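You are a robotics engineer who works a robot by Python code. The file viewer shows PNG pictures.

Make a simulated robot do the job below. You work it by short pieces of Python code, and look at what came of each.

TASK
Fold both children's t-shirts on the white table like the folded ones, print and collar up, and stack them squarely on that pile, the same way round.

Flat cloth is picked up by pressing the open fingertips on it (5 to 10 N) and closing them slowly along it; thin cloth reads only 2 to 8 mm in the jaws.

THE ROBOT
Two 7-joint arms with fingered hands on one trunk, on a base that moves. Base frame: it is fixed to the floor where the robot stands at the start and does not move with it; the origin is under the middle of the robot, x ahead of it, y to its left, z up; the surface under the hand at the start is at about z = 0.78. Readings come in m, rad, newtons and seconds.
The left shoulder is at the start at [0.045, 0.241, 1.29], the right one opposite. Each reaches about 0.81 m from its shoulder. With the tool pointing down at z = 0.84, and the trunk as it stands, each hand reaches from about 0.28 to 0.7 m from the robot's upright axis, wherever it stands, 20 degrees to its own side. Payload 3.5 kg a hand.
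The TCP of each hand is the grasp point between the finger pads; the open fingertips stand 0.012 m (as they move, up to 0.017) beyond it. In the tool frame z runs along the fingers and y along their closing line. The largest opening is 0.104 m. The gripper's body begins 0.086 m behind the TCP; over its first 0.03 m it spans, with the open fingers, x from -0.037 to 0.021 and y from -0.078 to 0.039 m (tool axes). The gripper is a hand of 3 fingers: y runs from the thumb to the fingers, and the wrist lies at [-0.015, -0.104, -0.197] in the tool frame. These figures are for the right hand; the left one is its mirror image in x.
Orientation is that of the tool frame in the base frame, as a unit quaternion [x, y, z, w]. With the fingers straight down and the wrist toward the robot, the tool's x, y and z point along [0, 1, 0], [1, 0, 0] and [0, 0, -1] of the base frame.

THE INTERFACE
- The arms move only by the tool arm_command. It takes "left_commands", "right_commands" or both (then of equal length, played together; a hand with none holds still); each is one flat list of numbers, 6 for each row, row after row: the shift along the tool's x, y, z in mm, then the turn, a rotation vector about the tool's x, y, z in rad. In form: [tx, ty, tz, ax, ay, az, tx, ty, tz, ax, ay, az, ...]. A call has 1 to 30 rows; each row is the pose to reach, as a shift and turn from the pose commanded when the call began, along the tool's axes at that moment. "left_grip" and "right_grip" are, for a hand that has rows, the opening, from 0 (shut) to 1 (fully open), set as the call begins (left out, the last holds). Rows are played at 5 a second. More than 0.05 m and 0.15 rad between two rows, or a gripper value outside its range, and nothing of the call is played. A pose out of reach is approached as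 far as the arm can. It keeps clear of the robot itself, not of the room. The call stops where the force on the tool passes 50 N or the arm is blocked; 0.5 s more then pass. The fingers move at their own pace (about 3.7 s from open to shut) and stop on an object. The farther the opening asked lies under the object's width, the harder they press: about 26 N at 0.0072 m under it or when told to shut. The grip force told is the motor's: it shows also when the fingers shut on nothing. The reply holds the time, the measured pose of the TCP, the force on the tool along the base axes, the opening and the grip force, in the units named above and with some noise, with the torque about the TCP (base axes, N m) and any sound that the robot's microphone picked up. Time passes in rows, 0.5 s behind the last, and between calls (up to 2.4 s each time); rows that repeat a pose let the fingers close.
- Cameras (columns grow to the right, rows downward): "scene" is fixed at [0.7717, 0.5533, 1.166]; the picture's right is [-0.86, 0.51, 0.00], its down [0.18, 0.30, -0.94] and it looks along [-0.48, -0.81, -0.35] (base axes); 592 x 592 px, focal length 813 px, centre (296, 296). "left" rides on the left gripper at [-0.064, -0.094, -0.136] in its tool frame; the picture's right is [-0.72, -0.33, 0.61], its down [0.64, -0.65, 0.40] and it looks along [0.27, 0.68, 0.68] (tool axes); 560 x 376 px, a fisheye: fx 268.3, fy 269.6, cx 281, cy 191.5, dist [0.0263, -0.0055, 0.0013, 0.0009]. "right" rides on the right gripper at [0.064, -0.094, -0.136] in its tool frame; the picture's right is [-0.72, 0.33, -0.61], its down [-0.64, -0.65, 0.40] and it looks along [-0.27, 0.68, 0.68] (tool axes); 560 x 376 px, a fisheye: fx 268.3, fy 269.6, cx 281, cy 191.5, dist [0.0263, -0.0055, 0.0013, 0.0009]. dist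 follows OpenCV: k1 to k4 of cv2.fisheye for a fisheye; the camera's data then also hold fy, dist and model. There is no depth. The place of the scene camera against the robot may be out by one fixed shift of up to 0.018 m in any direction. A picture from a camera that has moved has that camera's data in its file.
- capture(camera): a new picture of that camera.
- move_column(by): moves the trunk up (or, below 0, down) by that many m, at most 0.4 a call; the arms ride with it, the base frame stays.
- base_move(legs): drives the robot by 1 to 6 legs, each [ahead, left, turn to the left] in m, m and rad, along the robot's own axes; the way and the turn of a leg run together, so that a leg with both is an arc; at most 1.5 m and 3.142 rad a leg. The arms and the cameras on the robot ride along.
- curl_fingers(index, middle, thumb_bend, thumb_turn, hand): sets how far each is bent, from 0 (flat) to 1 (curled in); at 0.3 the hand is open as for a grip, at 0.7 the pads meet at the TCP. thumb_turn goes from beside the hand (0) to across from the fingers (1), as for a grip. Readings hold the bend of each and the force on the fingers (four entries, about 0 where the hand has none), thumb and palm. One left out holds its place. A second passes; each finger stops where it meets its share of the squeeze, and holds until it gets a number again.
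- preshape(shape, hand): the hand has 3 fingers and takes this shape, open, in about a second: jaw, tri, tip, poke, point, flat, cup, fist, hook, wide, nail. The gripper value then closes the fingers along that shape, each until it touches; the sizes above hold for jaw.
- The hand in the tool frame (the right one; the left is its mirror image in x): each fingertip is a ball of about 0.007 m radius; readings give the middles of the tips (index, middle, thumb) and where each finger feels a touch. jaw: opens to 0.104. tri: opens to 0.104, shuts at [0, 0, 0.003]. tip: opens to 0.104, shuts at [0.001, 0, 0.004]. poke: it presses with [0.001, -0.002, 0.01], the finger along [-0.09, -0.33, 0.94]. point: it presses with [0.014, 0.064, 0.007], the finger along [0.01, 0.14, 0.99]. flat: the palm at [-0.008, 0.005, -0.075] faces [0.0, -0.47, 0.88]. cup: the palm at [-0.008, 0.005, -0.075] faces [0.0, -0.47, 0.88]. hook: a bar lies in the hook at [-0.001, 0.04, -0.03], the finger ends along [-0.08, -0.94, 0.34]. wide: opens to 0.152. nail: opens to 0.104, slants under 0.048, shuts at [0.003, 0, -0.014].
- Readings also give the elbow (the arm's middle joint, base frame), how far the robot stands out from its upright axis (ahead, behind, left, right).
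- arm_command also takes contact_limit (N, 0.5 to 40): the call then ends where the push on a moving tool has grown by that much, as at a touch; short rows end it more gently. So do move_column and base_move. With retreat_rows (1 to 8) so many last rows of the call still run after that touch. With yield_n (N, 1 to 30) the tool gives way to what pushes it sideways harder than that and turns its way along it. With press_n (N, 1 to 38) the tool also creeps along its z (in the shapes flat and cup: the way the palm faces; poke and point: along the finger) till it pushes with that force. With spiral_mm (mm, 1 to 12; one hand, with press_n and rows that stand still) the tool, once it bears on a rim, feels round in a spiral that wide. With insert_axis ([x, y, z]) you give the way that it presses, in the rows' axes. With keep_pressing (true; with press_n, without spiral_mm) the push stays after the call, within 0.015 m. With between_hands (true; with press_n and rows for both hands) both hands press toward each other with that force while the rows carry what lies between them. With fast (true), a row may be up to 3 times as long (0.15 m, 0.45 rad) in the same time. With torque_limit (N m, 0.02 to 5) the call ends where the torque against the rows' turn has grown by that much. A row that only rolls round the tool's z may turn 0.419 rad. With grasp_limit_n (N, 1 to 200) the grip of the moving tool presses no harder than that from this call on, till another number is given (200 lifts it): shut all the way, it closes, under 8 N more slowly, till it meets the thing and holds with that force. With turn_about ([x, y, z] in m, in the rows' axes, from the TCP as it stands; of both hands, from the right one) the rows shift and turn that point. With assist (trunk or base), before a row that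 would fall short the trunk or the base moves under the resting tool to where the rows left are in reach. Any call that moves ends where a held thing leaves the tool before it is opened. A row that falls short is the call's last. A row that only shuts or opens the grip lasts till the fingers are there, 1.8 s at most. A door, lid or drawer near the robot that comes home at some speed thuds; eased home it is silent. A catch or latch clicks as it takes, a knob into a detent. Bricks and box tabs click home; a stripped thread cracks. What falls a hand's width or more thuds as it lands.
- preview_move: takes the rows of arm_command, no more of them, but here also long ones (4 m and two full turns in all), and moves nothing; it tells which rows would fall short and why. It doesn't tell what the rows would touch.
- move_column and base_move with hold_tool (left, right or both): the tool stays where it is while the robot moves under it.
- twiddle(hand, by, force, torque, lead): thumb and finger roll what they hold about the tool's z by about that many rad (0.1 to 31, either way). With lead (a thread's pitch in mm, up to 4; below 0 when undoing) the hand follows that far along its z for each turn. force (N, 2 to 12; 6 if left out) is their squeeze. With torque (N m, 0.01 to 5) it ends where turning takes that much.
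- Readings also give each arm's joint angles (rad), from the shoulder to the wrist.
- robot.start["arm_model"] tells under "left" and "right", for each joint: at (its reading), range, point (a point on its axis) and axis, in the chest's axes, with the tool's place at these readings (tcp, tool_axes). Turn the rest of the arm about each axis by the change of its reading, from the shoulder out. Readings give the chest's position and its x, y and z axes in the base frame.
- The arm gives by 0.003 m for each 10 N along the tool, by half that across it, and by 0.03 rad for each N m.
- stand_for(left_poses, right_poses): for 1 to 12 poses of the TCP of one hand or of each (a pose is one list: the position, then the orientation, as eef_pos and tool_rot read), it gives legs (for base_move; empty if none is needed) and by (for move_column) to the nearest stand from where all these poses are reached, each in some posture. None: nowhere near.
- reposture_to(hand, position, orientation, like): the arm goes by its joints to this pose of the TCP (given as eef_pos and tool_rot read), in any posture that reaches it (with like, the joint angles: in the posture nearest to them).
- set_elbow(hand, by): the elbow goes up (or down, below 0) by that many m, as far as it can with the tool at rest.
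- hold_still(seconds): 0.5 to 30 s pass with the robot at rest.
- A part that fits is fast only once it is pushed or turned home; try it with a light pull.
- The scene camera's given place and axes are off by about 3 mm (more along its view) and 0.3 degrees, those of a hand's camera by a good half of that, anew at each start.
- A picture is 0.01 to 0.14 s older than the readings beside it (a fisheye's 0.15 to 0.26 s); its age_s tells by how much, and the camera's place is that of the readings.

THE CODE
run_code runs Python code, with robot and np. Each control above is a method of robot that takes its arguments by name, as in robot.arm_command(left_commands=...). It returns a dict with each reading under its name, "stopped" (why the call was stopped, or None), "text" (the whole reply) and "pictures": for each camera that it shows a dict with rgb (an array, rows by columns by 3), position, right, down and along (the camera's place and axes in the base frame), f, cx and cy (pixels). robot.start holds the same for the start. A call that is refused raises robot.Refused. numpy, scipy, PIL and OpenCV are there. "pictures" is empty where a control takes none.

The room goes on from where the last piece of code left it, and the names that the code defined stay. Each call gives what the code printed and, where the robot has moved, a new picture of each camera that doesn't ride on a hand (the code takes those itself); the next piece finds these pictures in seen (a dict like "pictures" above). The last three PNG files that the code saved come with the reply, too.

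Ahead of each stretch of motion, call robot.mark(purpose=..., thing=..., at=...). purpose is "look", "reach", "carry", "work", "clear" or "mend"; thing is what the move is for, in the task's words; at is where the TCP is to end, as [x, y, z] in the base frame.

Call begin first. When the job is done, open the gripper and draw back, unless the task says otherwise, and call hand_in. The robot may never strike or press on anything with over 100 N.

Request:
begin()

```text
The code runs in /workdir/runs/start0.
time_s: 0.0
left_eef_pos: [0.4458, 0.1869, 1.0874]
left_tool_rot: [0.707, 0.707, 0.0, 0.001]
left_wrist_force: [0.0, 0.0, 0.0]
left_torque: [0.0, 0.0, 0.0]
left_width: 0.1037
left_finger_force: 0.1
left_shape: jaw
left_bend: [0.3, 0.3, 0.3, 0.97]
left_finger forces: [0.0, 0.0, 0.1, 0.0, 0.1, 0.1]
left_fingertips: [[-0.0064, 0.0582, 0.0036], [0.0112, 0.0593, 0.0048], [0.0, -0.0595, 0.0019]]
left_joint angles: [1.1, 0.829, -0.97, 2.265, 0.777, -1.702, 1.14]
left_elbow: [0.243, 0.447, 1.19]
right_eef_pos: [0.3808, -0.2208, 1.0395]
right_tool_rot: [0.707, 0.707, 0.001, 0.002]
right_wrist_force: [0.0, 0.0, 0.0]
right_torque: [0.0, 0.0, 0.0]
right_width: 0.1036
right_finger_force: 0.0
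right_shape: jaw
right_bend: [0.3, 0.3, 0.3, 0.97]
right_finger forces: [0.0, 0.0, 0.1, 0.0, 0.1, 0.1]
right_fingertips: [[0.0057, 0.0578, 0.0032], [-0.0103, 0.0589, 0.0044], [0.0003, -0.0589, 0.002]]
right_joint angles: [0.279, 0.297, -0.157, 2.505, 0.216, -2.007, 0.365]
right_elbow: [0.133, -0.325, 1.013]
trunk travel left (down, up): [-0.385, 0.369]
robot x, y, heading: [-0.0012, -0.0007, -0.003]
stands out: [0.52, 0.24, 0.52, 0.38]
chest position: [0.025, -0.0, 1.2914]
chest axes: [[0.9976, 0.0, -0.0693], [0.0, 1.0, 0.0], [0.0693, 0.0, 0.9976]]
at 0 s; pictures: scene
```

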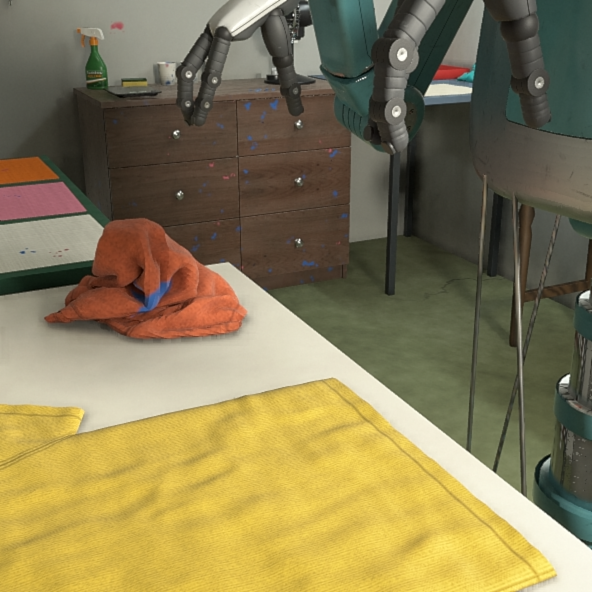

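```python
from PIL import Image
import json
print(robot.start.keys())
print(robot.start['arm_model'])
def save(p,name,scale=1):
    im=Image.fromarray(p['rgb'])
    if scale!=1: im=im.resize((int(im.width*scale),int(im.height*scale)),Image.LANCZOS)
    im.save(name)
P0={}
for c in ['scene','left','right']:
    r=robot.capture(camera=c)
    p=r['pictures'][c]; P0[c]=p
    print({k:v for k,v in p.items() if k!='rgb'})
    save(p,c+'.png',2)
print(r['text'])
```

```text
dict_keys(['stopped', 'text', 'time_s', 'left_eef_pos', 'left_tool_rot', 'left_wrist_force', 'left_torque', 'left_width', 'left_finger_force', 'left_shape', 'left_bend', 'left_finger forces', 'left_fingertips', 'left_joint angles', 'left_elbow', 'right_eef_pos', 'right_tool_rot', 'right_wrist_force', 'right_torque', 'right_width', 'right_finger_force', 'right_shape', 'right_bend', 'right_finger forces', 'right_fingertips', 'right_joint angles', 'right_elbow', 'trunk travel left (down, up)', 'robot x, y, heading', 'stands out', 'chest position', 'chest axes', 'pictures', 'arm_model'])
{'left': {'at': [1.10026, 0.82868, -0.9697, 2.26596, 0.7772, -1.70152, 1.13935], 'range': [[-1.15192, 2.96706], [-0.40143, 2.56563], [-2.56563, 2.56563], [0.03491, 2.51327], [-2.86234, 2.86234], [-2.00713, 2.00713], [-3.00197, 3.00197]], 'point': [[0.02, 0.1735, 0.0], [0.02, 0.2405, 0.0], [0.0745, 0.3072, -0.0277], [0.2246, 0.4468, -0.0859], [0.2728, 0.3726, -0.0553], [0.3158, 0.2022, 0.0151], [0.352, 0.2022, -0.0264]], 'axis': [[0.0, -1.0, 0.0], [0.4534, 0.0, 0.8913], [-0.6024, -0.737, 0.3065], [-0.0024, -0.3822, -0.9241], [-0.2271, 0.9001, -0.3717], [-0.6847, -0.419, -0.5963], [-0.6569, 0.0007, 0.7539]], 'slides': [False, False, False, False, False, False, False], 'tcp': [0.434, 0.1869, -0.1743], 'tool_axes': [[-0.0002, 1.0,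 -0.0011], [0.9975, 0.0003, 0.0709], [0.0709, -0.0011, -0.9975]]}, 'right': {'at': [0.27995, 0.29723, -0.15743, 2.50525, 0.2166, -2.00765, 0.36442], 'range': [[-1.15192, 2.96706], [-0.40143, 2.56563], [-2.56563, 2.56563], [0.03491, 2.51327], [-2.86234, 2.86234], [-2.00713, 2.00713], [-3.00197, 3.00197]], 'point': [[0.02, -0.1735, 0.0], [0.02, -0.2405, 0.0], [0.0439, -0.267, -0.0831], [0.1273, -0.3245, -0.2706], [0.1861, -0.2972, -0.203], [0.254, -0.2357, -0.0373], [0.2902, -0.2358, -0.0788]], 'axis': [[0.0, -1.0, 0.0], [-0.9611, 0.0, -0.2764], [0.2643, -0.2928, -0.9189], [0.0707, -0.9444, 0.3212], [0.359, 0.3246, 0.8751], [0.269, -0.9338, 0.236], [0.658, -0.0008, -0.7531]], 'slides': [False, False, False, False, False, False, False], 'tcp': [0.3724, -0.2208, -0.2266], 'tool_axes': [[-0.0006, 1.0, -0.0015], [0.9974, 0.0007, 0.0723], [0.0723, -0.0015, -0.9974]]}}
{'position': array([0.7717, 0.5533, 1.166 ]), 'right': array([-0.8605,  0.5094,  0.    ]), 'down': array([ 0.1792,  0.3027, -0.9361]), 'along': array([-0.4768, -0.8056, -0.3517]), 'f': 813.3, 'cx': 296.0, 'cy': 296.0, 'age_s': 0.03}
{'position': array([0.3512, 0.123 , 1.2231]), 'right': array([-0.3245, -0.7192, -0.6142]), 'down': array([-0.6526,  0.6404, -0.405 ]), 'along': array([ 0.6847,  0.2694, -0.6773]), 'f': 268.3, 'cx': 281.0, 'cy': 191.5, 'fy': 269.6, 'dist': array([ 0.0263, -0.0055,  0.0013,  0.0009]), 'model': 'fisheye', 'age_s': 0.181}
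{'position': array([ 0.2857, -0.1571,  1.1745]), 'right': array([ 0.3251, -0.719 ,  0.6143]), 'down': array([-0.651 , -0.6413, -0.4061]), 'along': array([ 0.686 , -0.2678, -0.6766]), 'f': 268.3, 'cx': 281.0, 'cy': 191.5, 'fy': 269.6, 'dist': array([ 0.0263, -0.0055,  0.0013,  0.0009]), 'model': 'fisheye', 'age_s': 0.189}
taken
at 0 s; pictures: scene.png, left.png, right.png
```

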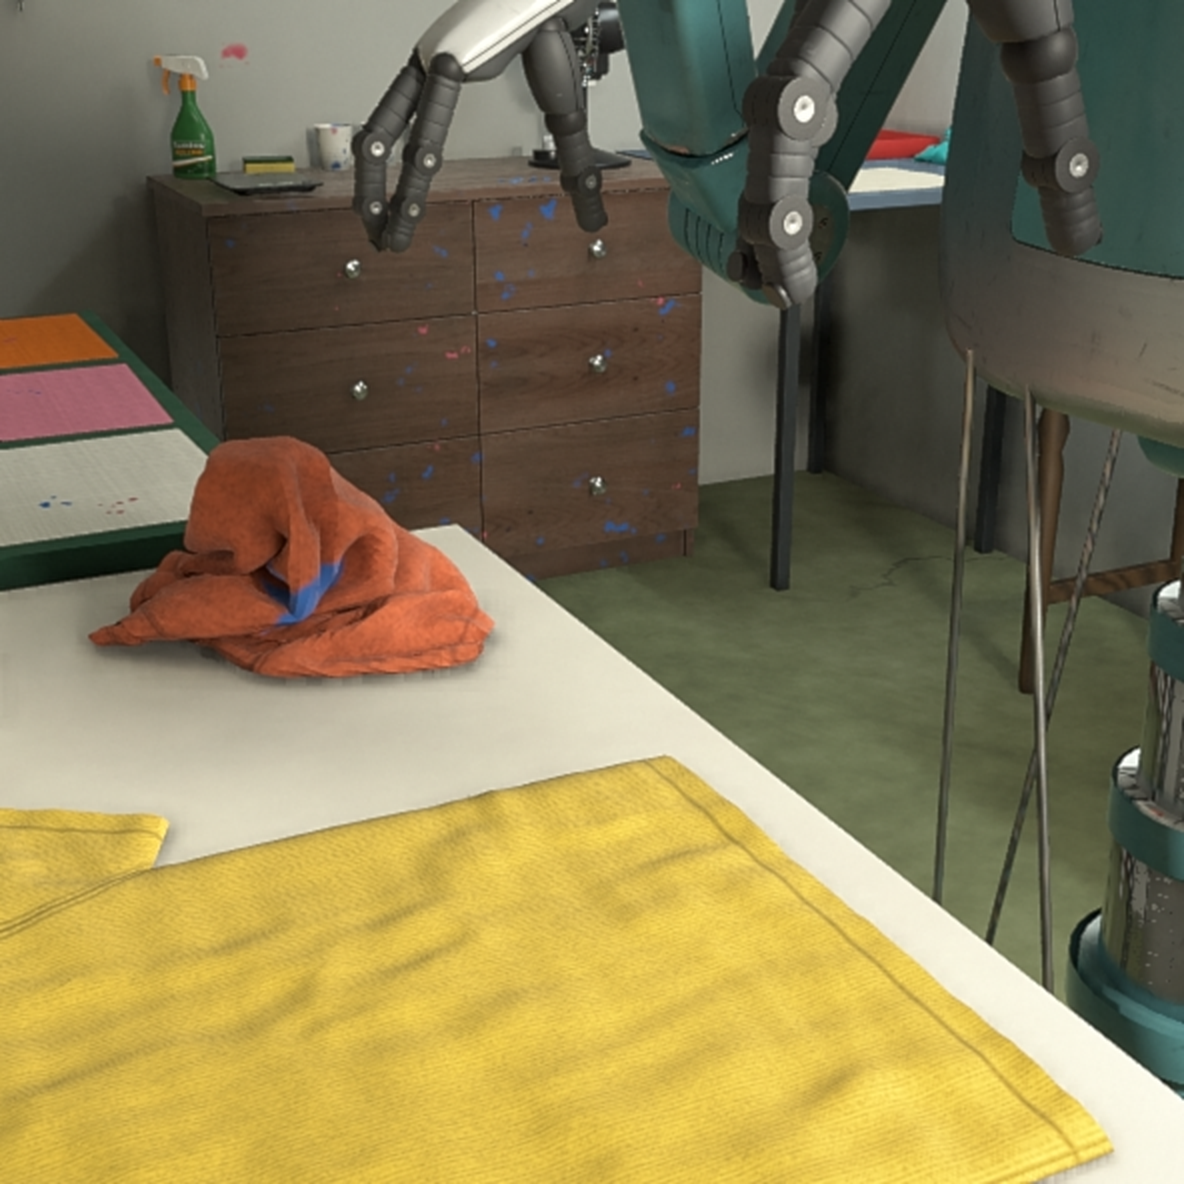

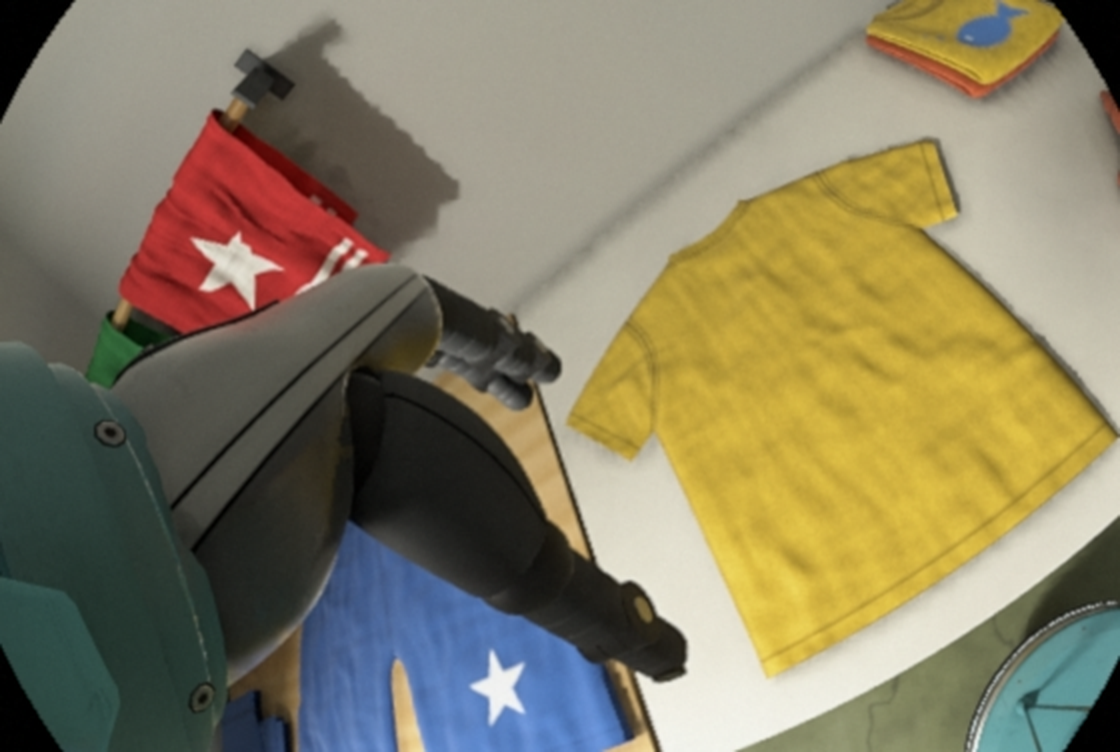

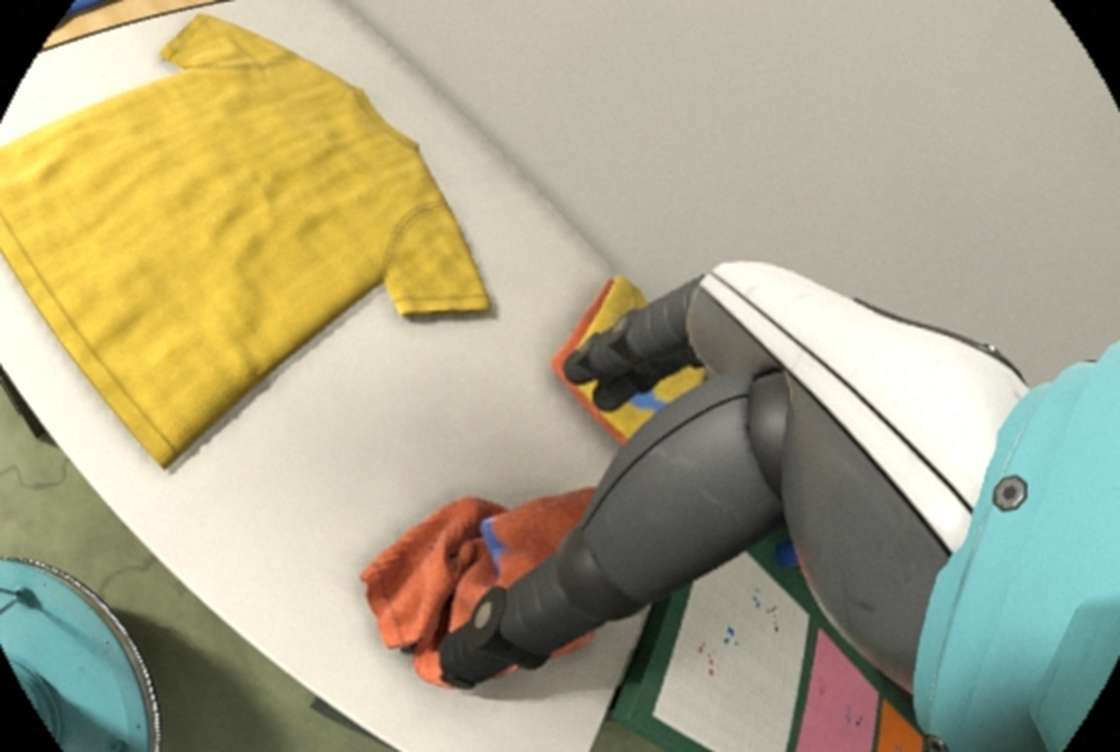

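```python
import cv2
from scipy.spatial.transform import Rotation as Rot
ZT=0.78
def proj(p,X):
    X=np.asarray(X,float); d=X-p['position']
    x=d@p['right']; y=d@p['down']; z=d@p['along']
    if 'dist' in p and p.get('model')=='fisheye':
        r=np.hypot(x,y); th=np.arctan2(r,z); k=p['dist']
        td=th*(1+k[0]*th**2+k[1]*th**4+k[2]*th**6+k[3]*th**8)
        s=td/np.maximum(r,1e-9)
        u=p['cx']+p['f']*x*s; v=p['cy']+p['fy']*y*s
        bad=th>1.45
    else:
        u=p['cx']+p['f']*x/z; v=p['cy']+p['f']*y/z; bad=z<=0
    u=np.where(bad,-1e4,u); v=np.where(bad,-1e4,v)
    return np.stack([u,v],-1)
def ray(p,u,v):
    if p.get('model')=='fisheye':
        a=(u-p['cx'])/p['f']; b=(v-p['cy'])/p['fy']; td=np.hypot(a,b); th=td; k=p['dist']
        for i in range(20):
            th=td/(1+k[0]*th**2+k[1]*th**4+k[2]*th**6+k[3]*th**8)
        s=np.sin(th)/max(td,1e-9)
        d=a*s*p['right']+b*s*p['down']+np.cos(th)*p['along']
    else:
        d=(u-p['cx'])/p['f']*p['right']+(v-p['cy'])/p['f']*p['down']+p['along']
    return d/np.linalg.norm(d)
def hit(p,u,v,z=ZT):
    d=ray(p,u,v); return p['position']+d*(z-p['position'][2])/d[2]
def tri(obs):
    A=np.zeros((3,3)); b=np.zeros(3)
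    for p,u,v in obs:
        d=ray(p,u,v); M=np.eye(3)-np.outer(d,d); A+=M; b+=M@p['position']
    X=np.linalg.solve(A,b)
    res=[np.linalg.norm(np.cross(X-p['position'],ray(p,u,v))) for p,u,v in obs]
    return X,res
def ortho(p,xr=(0.2,1.0),yr=(-0.8,0.6),res=0.00125,z=ZT,grid=0.05,name=None):
    xs=np.arange(xr[1],xr[0],-res); ys=np.arange(yr[1],yr[0],-res)
    XX,YY=np.meshgrid(xs,ys,indexing='ij')
    uv=proj(p,np.stack([XX,YY,np.full_like(XX,z)],-1)).astype(np.float32)
    im=cv2.remap(p['rgb'],uv[...,0],uv[...,1],cv2.INTER_CUBIC,borderValue=(0,0,0))
    im=np.ascontiguousarray(im)
    if grid:
        ov=im.copy()
        for x in np.arange(np.ceil(xr[0]/grid-1e-6)*grid,xr[1]+1e-6,grid):
            r=int(round((xr[1]-x)/res)); cv2.line(ov,(0,r),(im.shape[1],r),(0,0,255),1)
        for y in np.arange(np.ceil(yr[0]/grid-1e-6)*grid,yr[1]+1e-6,grid):
            c=int(round((yr[1]-y)/res)); cv2.line(ov,(c,0),(c,im.shape[0]),(0,0,255),1)
        im=cv2.addWeighted(im,0.75,ov,0.25,0)
        g=grid if grid/res>38 else 2*grid
        for x in np.arange(np.ceil(xr[0]/g-1e-6)*g,xr[1]+1e-6,g):
            r=int(round((xr[1]-x)/res)); cv2.putText(im,'%.2f'%x,(2,r+4),0,0.38,(255,0,255),1,cv2.LINE_AA)
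        for y in np.arange(np.ceil(yr[0]/g-1e-6)*g,yr[1]+1e-6,g):
            c=int(round((yr[1]-y)/res)); cv2.putText(im,'%.2f'%y,(c-16,11),0,0.38,(255,0,255),1,cv2.LINE_AA)
    if name: Image.fromarray(im).save(name)
    return im
for c in P0: ortho(P0[c],name='o_'+c+'.png')
```

```text
at 0 s; pictures: o_scene.png, o_left.png, o_right.png
```

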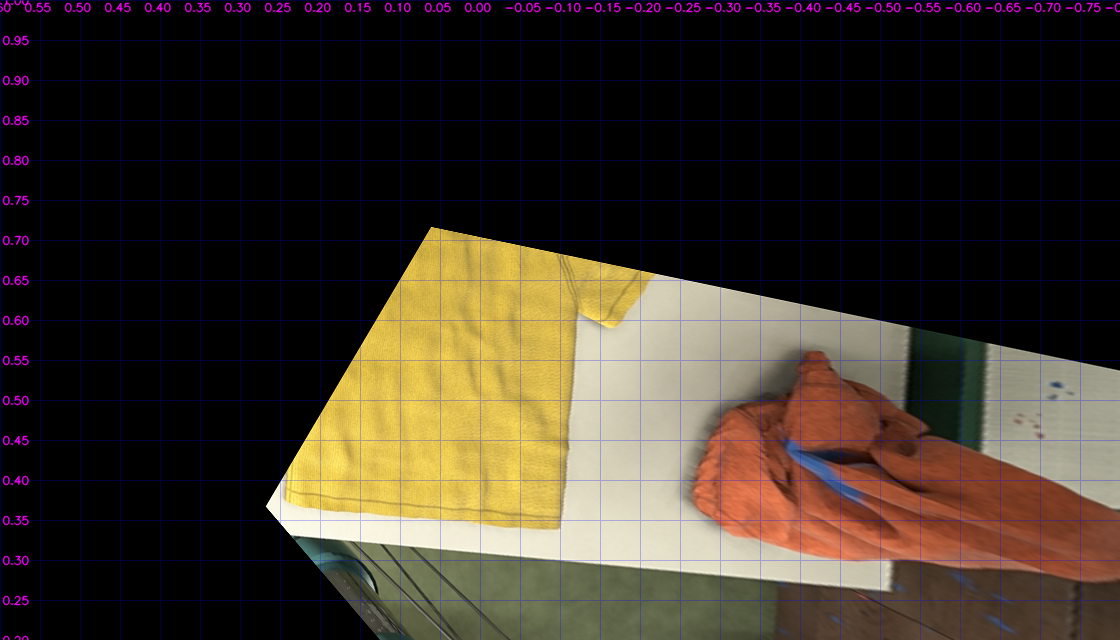

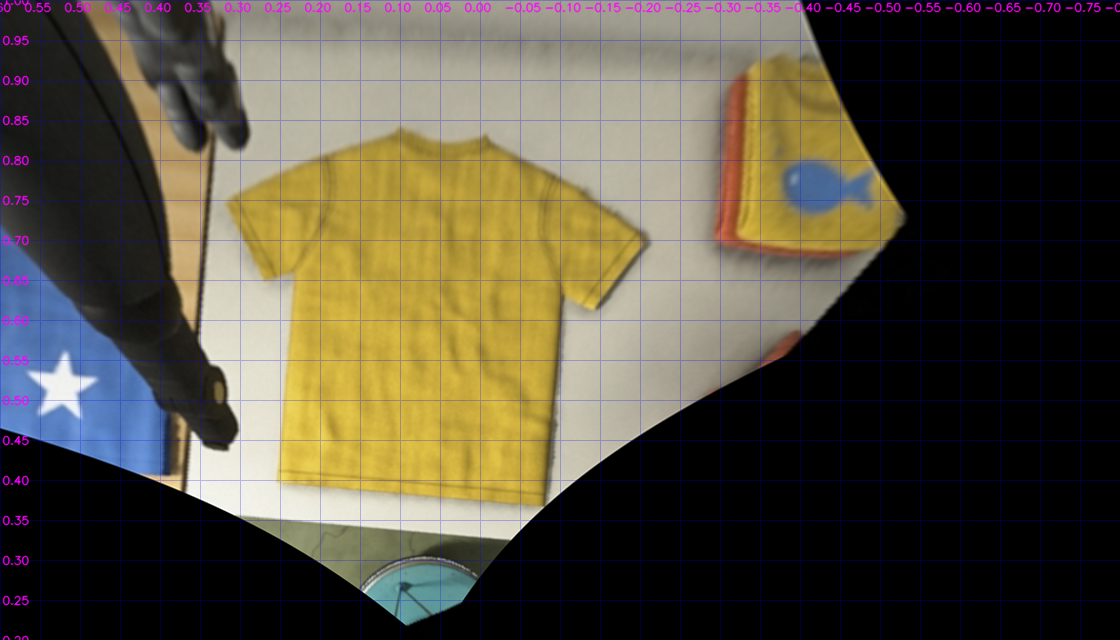

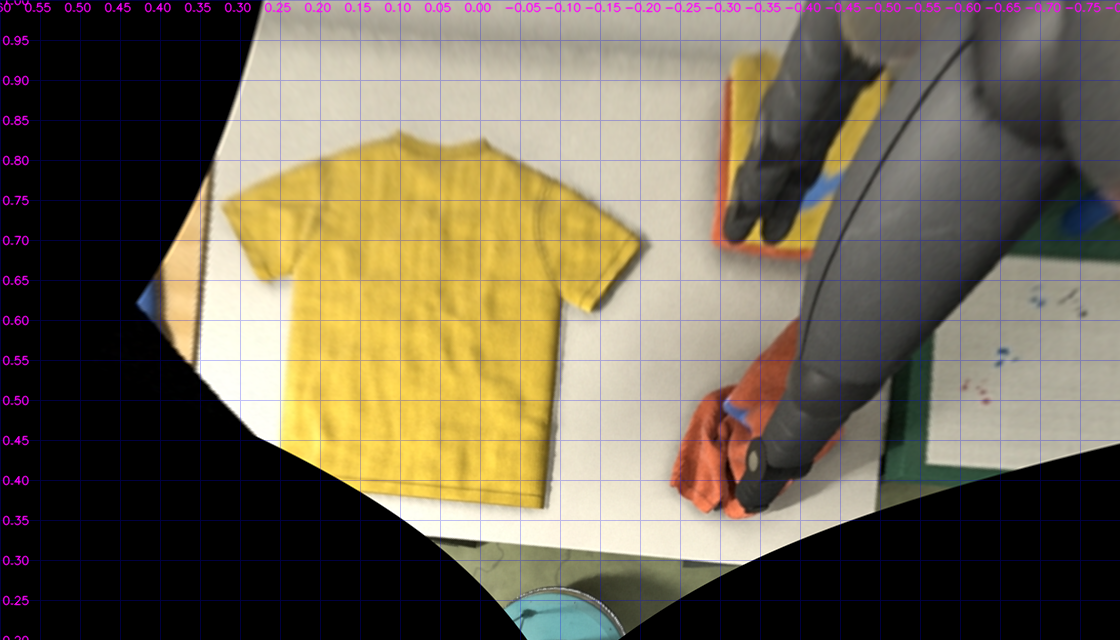

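```python
def avgcap(c,n=4):
    ps=[robot.capture(camera=c)['pictures'][c] for i in range(n)]
    p=dict(ps[-1]); p['rgb']=np.clip(np.mean([q['rgb'].astype(float) for q in ps],0)+0.5,0,255).astype(np.uint8); return p
def crop(p,box,scale,name,grid=10):
    im=Image.fromarray(p['rgb']).crop(box); im=im.resize((im.width*scale,im.height*scale),Image.BICUBIC); a=np.array(im)
    if grid:
        for u in range((box[0]//grid+1)*grid,box[2],grid):
            c=int((u-box[0]+0.5)*scale); cv2.line(a,(c,0),(c,6),(255,0,255),1); cv2.putText(a,str(u),(c-12,18),0,0.38,(255,0,255),1,cv2.LINE_AA)
        for v in range((box[1]//grid+1)*grid,box[3],grid):
            c=int((v-box[1]+0.5)*scale); cv2.line(a,(0,c),(6,c),(255,0,255),1); cv2.putText(a,str(v),(8,c+4),0,0.38,(255,0,255),1,cv2.LINE_AA)
    Image.fromarray(a).save(name)
L0=avgcap('left'); R0=avgcap('right')
crop(L0,(420,0,550,70),8,'a.png'); crop(R0,(260,125,370,235),8,'b.png')
Qd=[0.7071,0.7071,0,0]
for nm,lp,rp in [('far',[[0.76,0.29,0.79]+Qd,[0.74,-0.03,0.80]+Qd],[[0.40,0.23,0.79]+Qd,[0.40,0.10,0.79]+Qd]),
                 ('pile',[[0.70,-0.31,0.83]+Qd,[0.88,-0.33,1.03]+Qd],[[0.69,-0.46,0.83]+Qd,[0.87,-0.48,1.03]+Qd]),
                 ('collar',[[0.82,0.12,0.79]+Qd,[0.42,0.16,0.80]+Qd],[[0.81,-0.03,0.79]+Qd,[0.40,0.0,0.80]+Qd])]:
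    r=robot.stand_for(left_poses=lp,right_poses=rp); print(nm,r['text'] if r else r)
```

```text
far legs: [[0.075, 0.3, 0.0], [0.0, 0.0, -1.047]]
by: -0.1
pile legs: None
by: None
collar legs: None
by: None
at 0 s; pictures: scene, a.png, b.png
```

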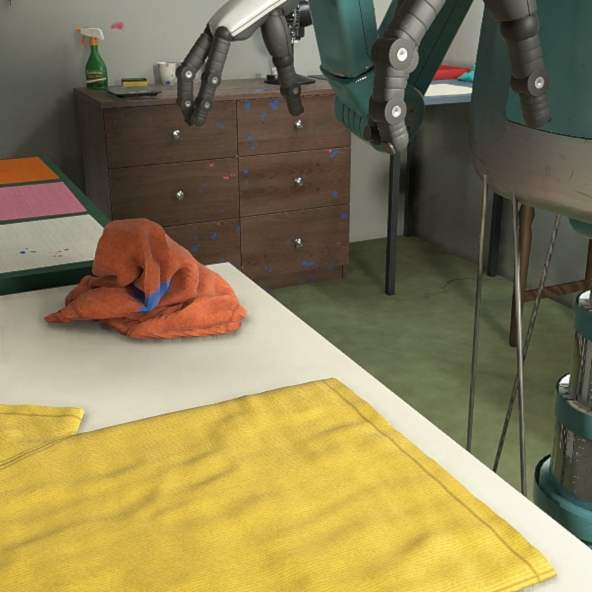

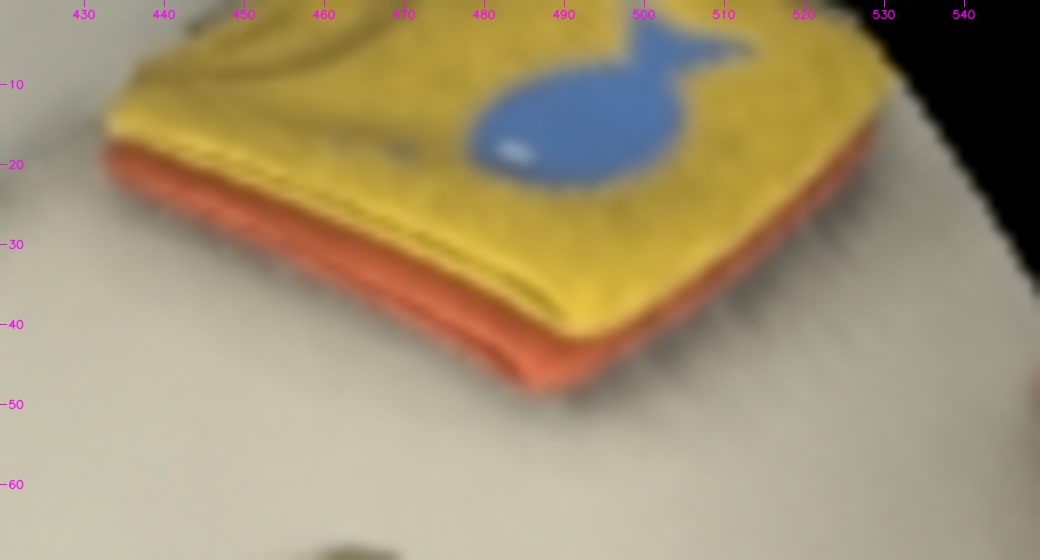

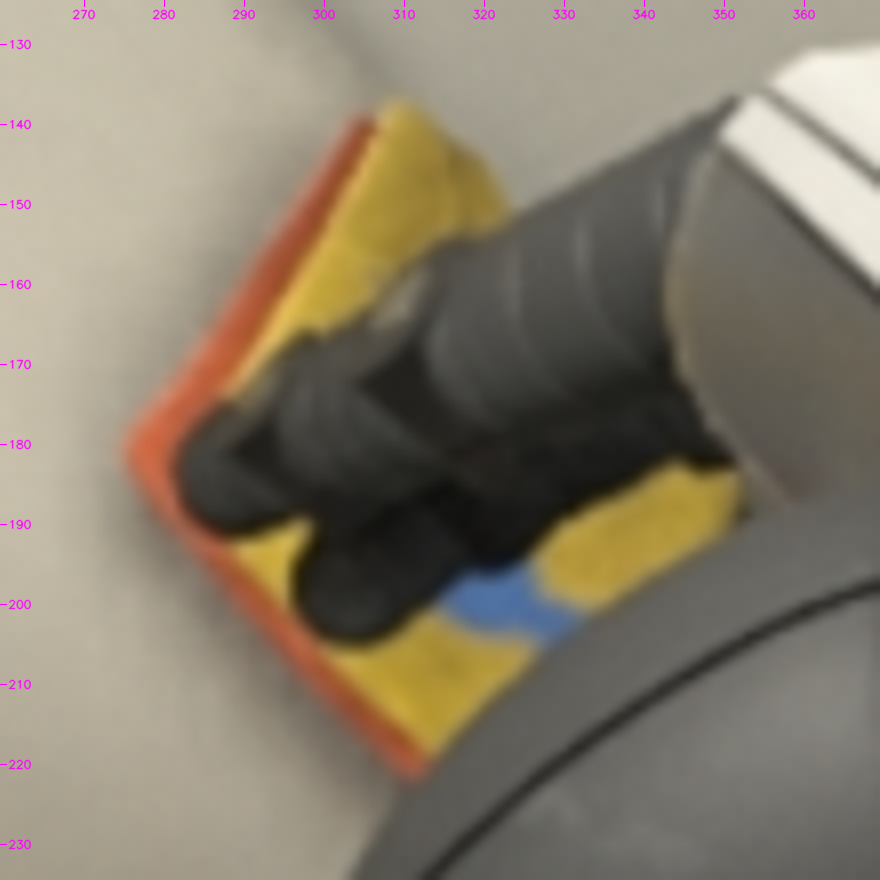

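```python
np.set_printoptions(precision=3,suppress=True,linewidth=160)
for nm,a,b in [('orange NL',(486.5,47.5),(275,180)),('yellow FL',(433,13),(308,138)),('orange FL',(433,19),(305,139.5))]:
    print(nm,tri([(L0,*a),(R0,*b)]))
for z in (0.80,0.81,0.82):
    print(z,[hit(L0,u,v,z)[:2] for u,v in [(492,41),(433,13),(530,10)]],hit(R0,352,184,z),hit(R0,313,218,z))
ortho(L0,xr=(0.6,1.0),yr=(-0.6,-0.2),res=0.0006,z=0.81,name='a.png');ortho(R0,xr=(0.6,1.0),yr=(-0.6,-0.2),res=0.0006,z=0.81,name='b.png')
# shirt points
for nm,a,b in [('hemR',(559,217),(83,234)),('slvR1',(467,70),(245,155)),('slvR2',(478,106),(199,157)),('colR',(371,100),(209,73)),('colL',(335,128),(180,45)),('slvL1',(284,212),(100,7)),('slvL2',(316,230),(81,27))]:
    print(nm,tri([(L0,*a),(R0,*b)]))
```

```text
orange NL (array([ 0.697, -0.288,  0.786]), [np.float64(0.0026294847776009438), np.float64(0.0026294847776012166)])
yellow FL (array([ 0.869, -0.303,  0.816]), [np.float64(0.005643428128047886), np.float64(0.0056434281280477215)])
orange FL (array([ 0.88 , -0.304,  0.796]), [np.float64(0.0028364362291960236), np.float64(0.0028364362291957695)])
0.8 [array([ 0.691, -0.304]), array([ 0.899, -0.326]), array([ 0.678, -0.467])] [ 0.881 -0.49   0.8  ] [ 0.67 -0.4   0.8 ]
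0.81 [array([ 0.683, -0.294]), array([ 0.886, -0.316]), array([ 0.67 , -0.453])] [ 0.865 -0.482  0.81 ] [ 0.66  -0.394  0.81 ]
0.82 [array([ 0.675, -0.284]), array([ 0.873, -0.305]), array([ 0.662, -0.44 ])] [ 0.849 -0.473  0.82 ] [ 0.65  -0.387  0.82 ]
hemR (array([ 0.367, -0.08 ,  0.781]), [np.float64(0.00114124132772973), np.float64(0.0011412413277297013)])
slvR1 (array([ 0.692, -0.203,  0.785]), [np.float64(0.0014736193368246509), np.float64(0.0014736193368247129)])
slvR2 (array([ 0.607, -0.137,  0.787]), [np.float64(0.0033694614750544496), np.float64(0.0033694614750543394)])
colR (array([ 0.824, -0.008,  0.781]), [np.float64(0.000981973087782454), np.float64(0.0009819730877823547)])
colL (array([0.836, 0.101, 0.78 ]), [np.float64(0.0017870144237072606), np.float64(0.0017870144237071982)])
slvL1 (array([0.736, 0.313, 0.786]), [np.float64(0.0005860755056910881), np.float64(0.0005860755056911401)])
slvL2 (array([0.647, 0.266, 0.784]), [np.float64(0.0011365643267361649), np.float64(0.0011365643267360326)])
at 0 s; pictures: a.png, b.png
```

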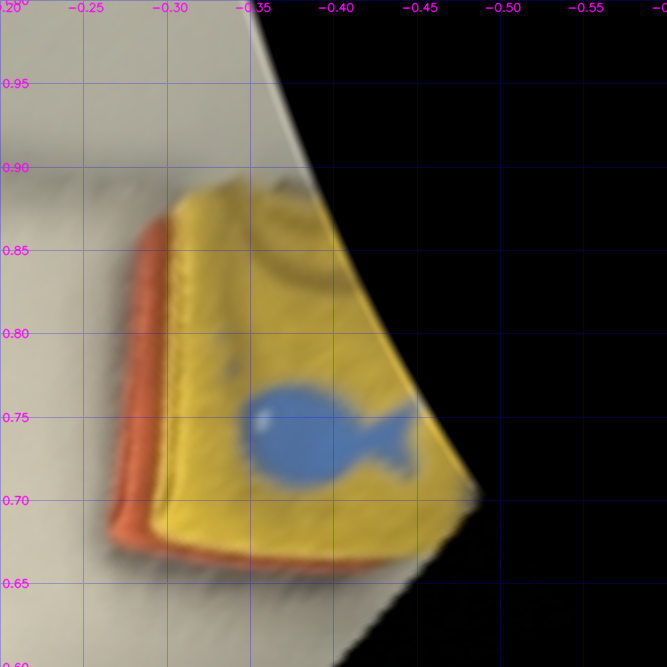

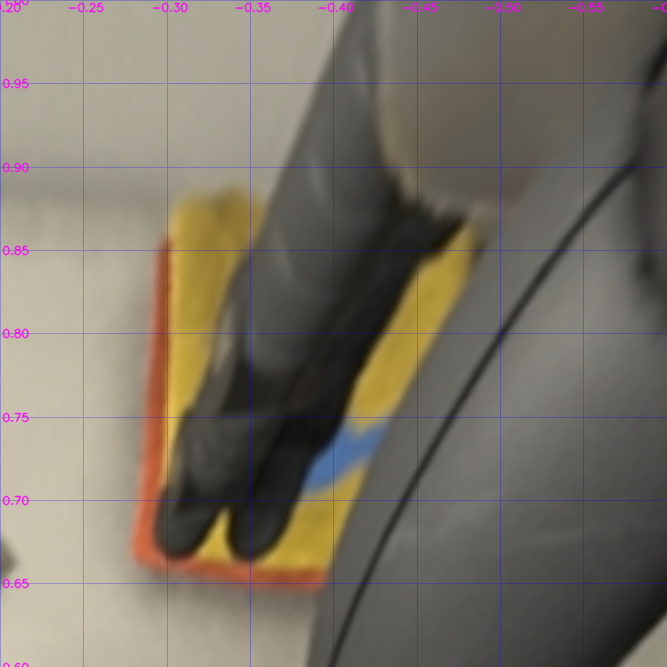

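```python
from scipy.optimize import least_squares
AM=robot.start['arm_model']
def fk(h,q):
    m=AM[h]; Rr=np.eye(3); t=np.zeros(3); pts=[]
    for i in range(7):
        a=np.array(m['axis'][i]); a=a/np.linalg.norm(a); p=np.array(m['point'][i])
        pts.append(Rr@p+t)
        Ri=Rot.from_rotvec(a*(q[i]-m['at'][i])).as_matrix()
        t=Rr@(p-Ri@p)+t; Rr=Rr@Ri
    return Rr@np.array(m['tcp'])+t, Rr@np.array(m['tool_axes']).T, np.array(pts)
S=robot.start
print(S['chest position'],S['chest axes'])
for h in ('left','right'):
    p,Rm,pts=fk(h,S[h+'_joint angles']); C=np.array(S['chest axes']).T
    print(C@p+S['chest position'],'\n',C@Rm,'\n',pts@C.T+S['chest position'])
    print(np.linalg.norm(np.diff(pts,axis=0),axis=1))
    p,Rm,pts=fk(h,np.zeros(7)); print('zero',p,'\n',Rm,'\n',pts)
RD=np.array([[0,1,0],[1,0,0],[0,0,-1.]]).T
def ori(yaw=0,pitch=0,roll=0):
    # yaw about z (deg); pitch>0: fingers point more ahead (along the hand's heading); roll>0: fingers point more to the hand's left
    return (Rot.from_euler('z',yaw,degrees=True)*Rot.from_euler('x',roll,degrees=True)*Rot.from_euler('y',-pitch,degrees=True)).as_matrix()@RD
def quat(Rm): return Rot.from_matrix(Rm).as_quat().tolist()
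print(ori(0,30,0)[:,2],ori(0,0,30)[:,2])
for x in (0.5,0.6,0.7,0.8,0.9,1.0):
  for pt in (0,30):
    r=robot.stand_for(left_poses=[[x,0.1,0.79]+quat(ori(0,pt))]); print(x,pt,r['text'].replace('\n',' '))
```

```text
[0.025, -0.0, 1.2914] [[0.9976, 0.0, -0.0693], [0.0, 1.0, 0.0], [0.0693, 0.0, 0.9976]]
[0.446 0.187 1.087] 
 [[-0.002  1.     0.001]
 [ 1.     0.002 -0.001]
 [-0.001  0.001 -1.   ]] 
 [[0.045 0.173 1.29 ]
 [0.045 0.24  1.29 ]
 [0.097 0.307 1.259]
 [0.243 0.447 1.19 ]
 [0.293 0.373 1.217]
 [0.341 0.202 1.284]
 [0.375 0.202 1.24 ]]
[0.067 0.09  0.213 0.094 0.189 0.055]
zero [-0.015  0.225 -0.801] 
 [[-0.     0.799 -0.602]
 [ 1.     0.    -0.   ]
 [ 0.    -0.602 -0.799]] 
 [[ 0.02   0.173  0.   ]
 [ 0.02   0.24   0.   ]
 [ 0.02   0.241 -0.09 ]
 [ 0.049  0.24  -0.302]
 [ 0.02   0.241 -0.391]
 [ 0.02   0.241 -0.58 ]
 [ 0.02   0.241 -0.635]]
[ 0.381 -0.221  1.039] 
 [[ 0.001  1.     0.003]
 [ 1.    -0.001 -0.001]
 [-0.001  0.003 -1.   ]] 
 [[ 0.045 -0.173  1.29 ]
 [ 0.045 -0.24   1.29 ]
 [ 0.063 -0.267  1.205]
 [ 0.133 -0.324  1.013]
 [ 0.196 -0.297  1.076]
 [ 0.276 -0.236  1.236]
 [ 0.309 -0.236  1.192]]
[0.067 0.09  0.213 0.094 0.189 0.055]
zero [-0.015 -0.225 -0.801] 
 [[ 0.     0.799 -0.602]
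 [ 1.     0.     0.   ]
 [ 0.    -0.602 -0.799]] 
 [[ 0.02  -0.173  0.   ]
 [ 0.02  -0.24   0.   ]
 [ 0.02  -0.241 -0.09 ]
 [ 0.049 -0.24  -0.302]
 [ 0.02  -0.241 -0.391]
 [ 0.02  -0.24  -0.58 ]
 [ 0.02  -0.24  -0.635]]
[ 0.5    0.    -0.866] [ 0.     0.5   -0.866]
0.5 0 legs: [] by: -0.1
0.5 30 legs: [] by: -0.1
0.6 0 legs: [] by: -0.2
0.6 30 legs: [] by: -0.1
0.7 0 legs: [] by: -0.3
0.7 30 legs: [] by: -0.2
0.8 0 legs: [[0.15, -0.075, 0.0]] by: -0.2
0.8 30 legs: [[0.075, 0.0, 0.0]] by: -0.3
0.9 0 legs: [[0.15, 0.0, 0.0], [0.0, 0.0, -0.524]] by: -0.2
0.9 30 legs: [[0.075, 0.0, 0.0], [0.0, 0.0, -0.262]] by: -0.3
1.0 0 legs: [[0.225, 0.075, 0.0], [0.0, 0.0, -1.047]] by: -0.1
1.0 30 legs: [[0.15, 0.0, 0.0], [0.0, 0.0, -0.524]] by: -0.2
at 0 s; pictures: scene
```

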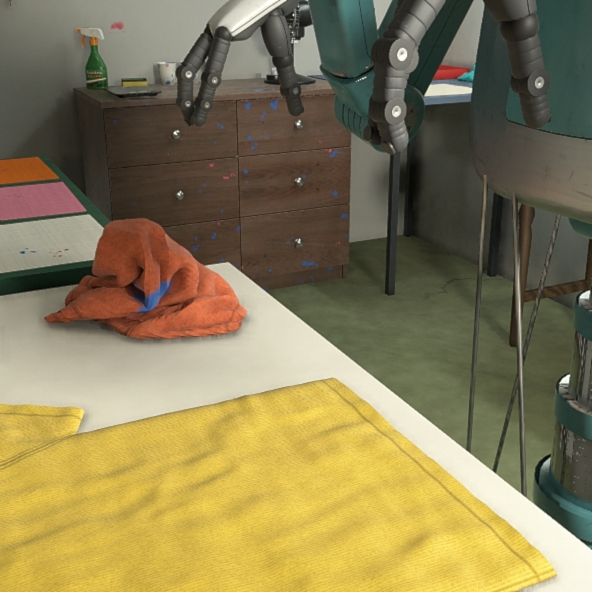

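```python
from scipy.spatial.transform import Slerp
ST=dict(robot.start)
def upd(r):
    global ST
    if r is not None and 'left_eef_pos' in r: ST=r
    return r
def pose(h,S=None):
    S=S or ST
    return np.array(S[h+'_eef_pos'],float),Rot.from_quat(S[h+'_tool_rot']).as_matrix()
def rows(p0,R0_,poses):
    out=[]
    for p,Rm in poses:
        out+=list(R0_.T@(np.asarray(p)-p0)*1000)+list(Rot.from_matrix(R0_.T@Rm).as_rotvec())
    return [float(x) for x in out]
# shirt frame of the yellow shirt
class Fr:
    def __init__(s,o,ang):
        s.o=np.array(o,float); s.a=ang; a=np.radians(ang); s.u=np.array([np.cos(a),np.sin(a)]); s.v=np.array([-np.sin(a),np.cos(a)])
    def __call__(s,u,v,z=ZT): return np.r_[s.o+u*s.u+v*s.v,z]
    def inv(s,X): d=np.asarray(X)[:2]-s.o; return np.array([d@s.u,d@s.v])
Y=Fr((0.381,0.086),-5.1)
for nm,X in [('hemL',(0.397,0.252)),('hemR',(0.367,-0.080)),('slvL1',(0.745,0.317)),('slvL2',(0.648,0.265)),('slvR1',(0.698,-0.206)),('slvR2',(0.612,-0.141)),('colL',(0.836,0.10)),('colR',(0.826,-0.008))]: print(nm,Y.inv(X))
def to_cur(p,Rm,stand,dz):
    bx,by,th=stand; Rz=Rot.from_euler('z',-th,degrees=True).as_matrix()
    return Rz@(np.asarray(p)-[bx,by,0])+[0,0,dz],Rz@Rm
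def prev(Lp,Rp,stand=(0,0,0),dz=0):
    kw={}
    for h,ps in (('left',Lp),('right',Rp)):
        if ps: kw[h+'_commands']=rows(*pose(h),[to_cur(p,Rm,stand,dz) for p,Rm in ps])
    return robot.preview_move(**kw)
def arc(F,u,v0,v1,yaw0,yaw1,roll1,n=4,pitch=0,hk=0.7):
    out=[(F(u,v0,0.86),ori(yaw0,pitch))]
    for t in np.linspace(0,1,n+1):
        a=np.pi*t; out.append((F(u,(v0+v1)/2+(v0-v1)/2*np.cos(a),0.792+0.015*t+hk*abs(v0-v1)/2*np.sin(a)),ori(yaw0+(yaw1-yaw0)*t,pitch,roll1*t)))
    return out
for stand in [(0.10,0.22,-25),(0.10,0.3,-35),(0.08,0.25,-35)]:
  for dz in (0.15,0.2):
    r=prev(arc(Y,0.33,0.235,-0.06,-5,-5,20),arc(Y,0.03,0.15,0.026,-5,-5,30),stand,dz)
    print(stand,dz,r['text'],'\n')
```

```text
hemL [0.001 0.167]
hemR [ 0.001 -0.167]
slvL1 [0.342 0.262]
slvL2 [0.25  0.202]
slvR1 [ 0.342 -0.263]
slvR2 [ 0.25  -0.206]
colL [0.452 0.054]
colR [ 0.452 -0.054]
(0.1, 0.22, -25) 0.15 left hand would fall short: row 6 (row 6: joint 2 at its end (1 is at the shoulder); short by 0.026 m and 0.035 rad; the last pose is in reach with the trunk moved by -0.05 m; with assist the robot looks for a place from which the rows are in reach)
right hand would fall short: row 1, 2, 3, 4 (row 1: joint 4, 6 at its end (1 is at the shoulder); short by 0.346 m and 0.332 rad; another posture of the arm reaches the last pose; with assist the robot looks for a place from which the rows are in reach)
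left fingertips at the last pose, as now bent (base frame): [[0.698, 0.069, 0.952], [0.694, 0.085, 0.957], [0.586, 0.034, 0.955]]
right fingertips at the last pose, as now bent (base frame): [[0.383, 0.058, 0.957], [0.388, 0.045, 0.948], [0.275, 0.013, 0.955]] 

(0.1, 0.22, -25) 0.2 left hand would fall short: row 6 (row 6: the arm is stretched; short by 0.017 m and 0.017 rad; the last pose is in reach with the trunk moved by -0.05 m; with assist the robot looks for a place from which the rows are in reach)
right hand would fall short: row 1, 2, 3, 4, 5, 6 (row 1: joint 4, 6 at its end (1 is at the shoulder); short by 0.358 m and 0.332 rad; another posture of the arm reaches the last pose; with assist the robot looks for a place from which the rows are in reach)
left fingertips at the last pose, as now bent (base frame): [[0.698, 0.069, 1.002], [0.694, 0.084, 1.007], [0.586, 0.034, 1.005]]
right fingertips at the last pose, as now bent (base frame): [[0.383, 0.058, 1.007], [0.388, 0.045, 0.998], [0.275, 0.013, 1.005]] 

(0.1, 0.3, -35) 0.15 left hand would fall short: row 6 (row 6: the arm is stretched; short by 0.058 m and 0.07 rad; the last pose is in reach with the trunk moved by -0.15 m; with assist the robot looks for a place from which the rows are in reach)
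left fingertips at the last pose, as now bent (base frame): [[0.722, 0.123, 0.952], [0.714, 0.138, 0.957], [0.618, 0.07, 0.955]]
right fingertips at the last pose, as now bent (base frame): [[0.413, 0.058, 0.957], [0.42, 0.046, 0.948], [0.314, -0.005, 0.955]] 

(0.1, 0.3, -35) 0.2 left hand would fall short: row 6 (row 6: the arm is stretched; short by 0.049 m and 0.052 rad; the last pose is in reach with the trunk moved by -0.15 m; with assist the robot looks for a place from which the rows are in reach)
right hand would fall short: row 1 (row 1: joint 4, 6 at its end (1 is at the shoulder); short by 0.327 m and 0.471 rad; another posture of the arm reaches the last pose; with assist the robot looks for a place from which the rows are in reach)
left fingertips at the last pose, as now bent (base frame): [[0.722, 0.124, 1.002], [0.714, 0.138, 1.007], [0.618, 0.07, 1.005]]
right fingertips at the last pose, as now bent (base frame): [[0.413, 0.058, 1.007], [0.421, 0.046, 0.998], [0.314, -0.005, 1.005]] 

(0.08, 0.25, -35) 0.15 left hand would fall short: row 6 (row 6: the arm is stretched; short by 0.018 m and 0.017 rad; the last pose is in reach with the trunk moved by -0.15 m; with assist the robot looks for a place from which the rows are in reach)
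left fingertips at the last pose, as now bent (base frame): [[0.709, 0.176, 0.952], [0.702, 0.191, 0.957], [0.605, 0.122, 0.955]]
right fingertips at the last pose, as now bent (base frame): [[0.4, 0.111, 0.957], [0.408, 0.099, 0.948], [0.302, 0.047, 0.955]] 

(0.08, 0.25, -35) 0.2 left hand would fall short: row 6 (row 6: the arm is stretched; short by 0.005 m and 0.0 rad; the last pose is in reach with the trunk moved by -0.05 m; with assist the robot looks for a place from which the rows are in reach)
right hand would fall short: row 1 (row 1: joint 4, 6 at its end (1 is at the shoulder); short by 0.38 m and 0.489 rad; another posture of the arm reaches the last pose; with assist the robot looks for a place from which the rows are in reach)
left fingertips at the last pose, as now bent (base frame): [[0.709, 0.176, 1.002], [0.702, 0.191, 1.007], [0.605, 0.122, 1.005]]
right fingertips at the last pose, as now bent (base frame): [[0.4, 0.111, 1.007], [0.408, 0.099, 0.998], [0.302, 0.047, 1.005]]
at 0 s; pictures: scene
```

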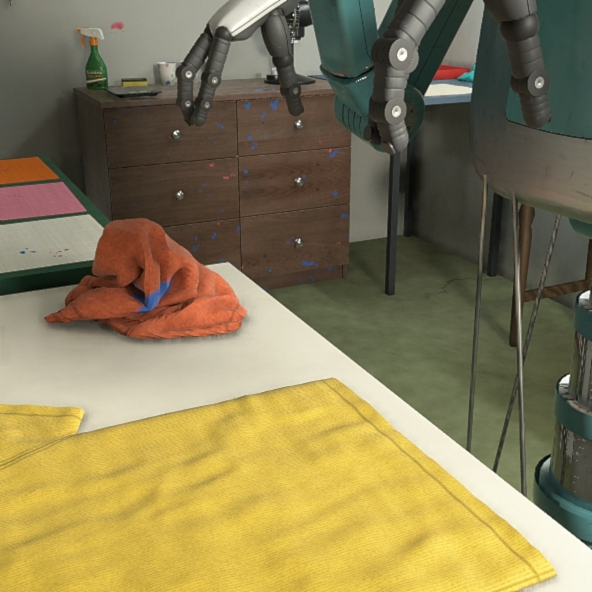

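```python
def axes0(h):
    m=AM[h]; Rr=np.eye(3); out=[]
    for i in range(7):
        a=np.array(m['axis'][i]); a/=np.linalg.norm(a); out.append(Rr@a)
        Rr=Rr@Rot.from_rotvec(a*(0-m['at'][i])).as_matrix()
    return np.array(out)
for h in ('left','right'): print(axes0(h))
```

```text
[[ 0. -1.  0.]
 [ 1.  0. -0.]
 [ 0.  0.  1.]
 [-0. -1. -0.]
 [ 0. -0.  1.]
 [ 0. -1. -0.]
 [ 0. -0.  1.]]
[[ 0. -1.  0.]
 [-1.  0. -0.]
 [ 0.  0. -1.]
 [-0. -1. -0.]
 [ 0.  0. -1.]
 [ 0. -1. -0.]
 [ 0.  0. -1.]]
at 0 s; pictures: none, as the robot has not moved
```

```python
Z0={h:fk(h,np.zeros(7)) for h in ('left','right')}
RNG=np.array(AM['left']['range'])
def Ry(a): c,s=np.cos(a),np.sin(a); return np.array([[c,0,s],[0,1,0],[-s,0,c]])
PSI=np.linspace(-np.pi,np.pi,72,endpoint=False)
def ik_all(h,p,Rm):
    """chest frame. returns q (n,7), elbow (n,3), wrist, slack in reach"""
    p0,R00,pts=Z0[h]; sg=1 if h=='left' else -1
    Sh=pts[1]; e=pts[3]-Sh; f=pts[5]-pts[3]; e[1]=0; f[1]=0
    Rt=Rm@R00.T; W=p+Rt@(pts[5]-p0); d=W-Sh; D=np.linalg.norm(d)
    le,lf=np.linalg.norm(e),np.linalg.norm(f); slack=le+lf-D
    c=(D*D-le*le-lf*lf)/(2*le*lf)
    if abs(c)>1: return None,None,W,slack
    q4=np.arccos(c)+np.arctan2(e[0],-e[2])-np.arctan2(f[0],-f[2])
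    w=e+Ry(-q4)@f; wn=w/np.linalg.norm(w); dn=d/D
    ax=np.cross(wn,dn); Ra=Rot.from_rotvec(ax/np.linalg.norm(ax)*np.arccos(np.clip(wn@dn,-1,1)))
    Rs=Rot.from_rotvec(PSI[:,None]*dn)*Ra
    eu=Rs.as_euler('YXZ'); E=Sh+Rs.apply(e)
    Rw=(Rs*Rot.from_matrix(Ry(-q4))).inv()*Rot.from_matrix(Rt)
    ew=Rw.as_euler('ZYZ')
    q=np.c_[-eu[:,0],sg*eu[:,1],sg*eu[:,2],np.full(len(PSI),q4),sg*ew[:,0],-ew[:,1],sg*ew[:,2]]
    return q,E,W,slack
import warnings; warnings.filterwarnings('ignore')
def segd(a,b,c,d,n=9):
    A=a[...,None,:]+(b-a)[...,None,:]*np.linspace(0,1,n)[:,None]; B=c+(d-c)*np.linspace(0,1,n)[:,None]
    return np.linalg.norm(A[...,:,None,:]-B,axis=-1).min((-1,-2))
def best(h,p,Rm,chest):
    cp,C=chest; q,E,W,sl=ik_all(h,C.T@(p-cp),C.T@Rm)
    if q is None: return sl*5,None,None,C@W+cp
    mg=np.minimum(q-RNG[:,0],RNG[:,1]-q).min(1)
    tr=(segd(E,np.broadcast_to(W,E.shape),np.array([0,0,-0.3]),np.array([0,0,0.0]))-0.21)*5
    ez=((E@C.T+cp)[:,2]-0.87)*5
    sc=np.minimum(np.minimum(mg,tr),np.minimum(ez,sl*10)); i=sc.argmax()
    return sc[i],q[i],C@E[i]+cp,C@W+cp
def chest_of(stand,dz,bow=4,cx=0.025):
    bx,by,th=stand; Rz=Rot.from_euler('z',th,degrees=True).as_matrix()
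    return np.array([bx,by,1.291-dz])+Rz@[cx,0,0],Rz@Ry(np.radians(bow))
for h in ('left','right'):
    s,q,E,W=best(h,*pose(h),chest_of((0,0,0),0)); print(s,q,E,fk(h,q)[0])
def score(h,ps,ch): return min(best(h,p,Rm,ch)[0] for p,Rm in ps)
import itertools,time
t=time.time()
for nm,sg in (('left fold',1),('right fold',-1)):
  for far,near in (('left','right'),('right','left')):
    out=[]
    for by in np.arange(-0.3,0.45,0.1):
      for th in ((-15,-30,-45,-60) if far=='left' else (15,30,45,60)):
        st=(0.09+0.09*by,by,th); ch=chest_of(st,0.18)
        a=max((score(far,arc(Y,0.33,sg*0.235,-sg*0.06,y,y,sg*15,n=2),ch),y) for y in (-35,-5,25))
        if a[0]<0: continue
        b=max((score(near,arc(Y,0.03,sg*0.15,sg*0.026,y,y,sg*25,n=2),ch),y) for y in (-35,-5,25))
        out.append((round(min(a[0],b[0]),2),np.round(st,2).tolist(),np.round(a,2).tolist(),np.round(b,2).tolist()))
    print(nm,'far',far); [print('  ',o) for o in sorted(out,reverse=True)[:5]]
print(time.time()-t)
```

```text
0.247224875028492 [ 1.024  0.788 -0.875  2.266  0.743 -1.752  1.086] [0.242 0.439 1.172] [ 0.434  0.187 -0.174]
0.006865664939399885 [ 2.246  0.906 -2.509  2.506  0.691 -1.085  1.846] [ 0.222 -0.467  1.384] [ 0.373 -0.221 -0.226]
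left fold far left
   (np.float64(0.35), [0.13, 0.4, -60.0], [0.35, -35.0], [0.38, 25.0])
   (np.float64(0.11), [0.12, 0.3, -45.0], [0.45, -35.0], [0.11, 25.0])
   (np.float64(0.1), [0.12, 0.3, -30.0], [0.12, -35.0], [0.1, 25.0])
   (np.float64(0.1), [0.12, 0.3, -60.0], [0.3, -35.0], [0.1, 25.0])
   (np.float64(0.08), [0.1, 0.1, -15.0], [0.63, -35.0], [0.08, 25.0])
left fold far right
   (np.float64(0.34), [0.08, -0.1, 60.0], [0.39, 25.0], [0.34, -35.0])
   (np.float64(0.01), [0.09, 0.0, 60.0], [0.41, 25.0], [0.01, -35.0])
   (np.float64(0.0), [0.09, 0.0, 45.0], [0.53, 25.0], [0.0, -35.0])
   (np.float64(-0.02), [0.1, 0.1, 15.0], [0.08, 25.0], [-0.02, 25.0])
   (np.float64(-0.09), [0.1, 0.1, 30.0], [0.67, 25.0], [-0.09, -5.0])
right fold far left
   (np.float64(0.16), [0.12, 0.3, -60.0], [0.16, -35.0], [0.26, 25.0])
   (np.float64(-0.01), [0.11, 0.2, -45.0], [0.33, -35.0], [-0.01, -35.0])
   (np.float64(-0.05), [0.11, 0.2, -60.0], [0.47, -35.0], [-0.05, 25.0])
   (np.float64(-0.08), [0.1, 0.1, -30.0], [0.42, -35.0], [-0.08, -5.0])
   (np.float64(-0.09), [0.09, 0.0, -15.0], [0.41, -35.0], [-0.09, -5.0])
right fold far right
   (np.float64(0.2), [0.07, -0.2, 60.0], [0.28, 25.0], [0.2, -5.0])
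   (np.float64(0.19), [0.07, -0.2, 45.0], [0.19, 25.0], [0.46, -35.0])
   (np.float64(0.16), [0.08, -0.1, 45.0], [0.34, 25.0], [0.16, -35.0])
   (np.float64(0.15), [0.08, -0.1, 30.0], [0.37, 25.0], [0.15, -35.0])
   (np.float64(0.04), [0.08, -0.1, 60.0], [0.25, 25.0], [0.04, -35.0])
1.6330981254577637
at 0 s; pictures: none, as the robot has not moved
```

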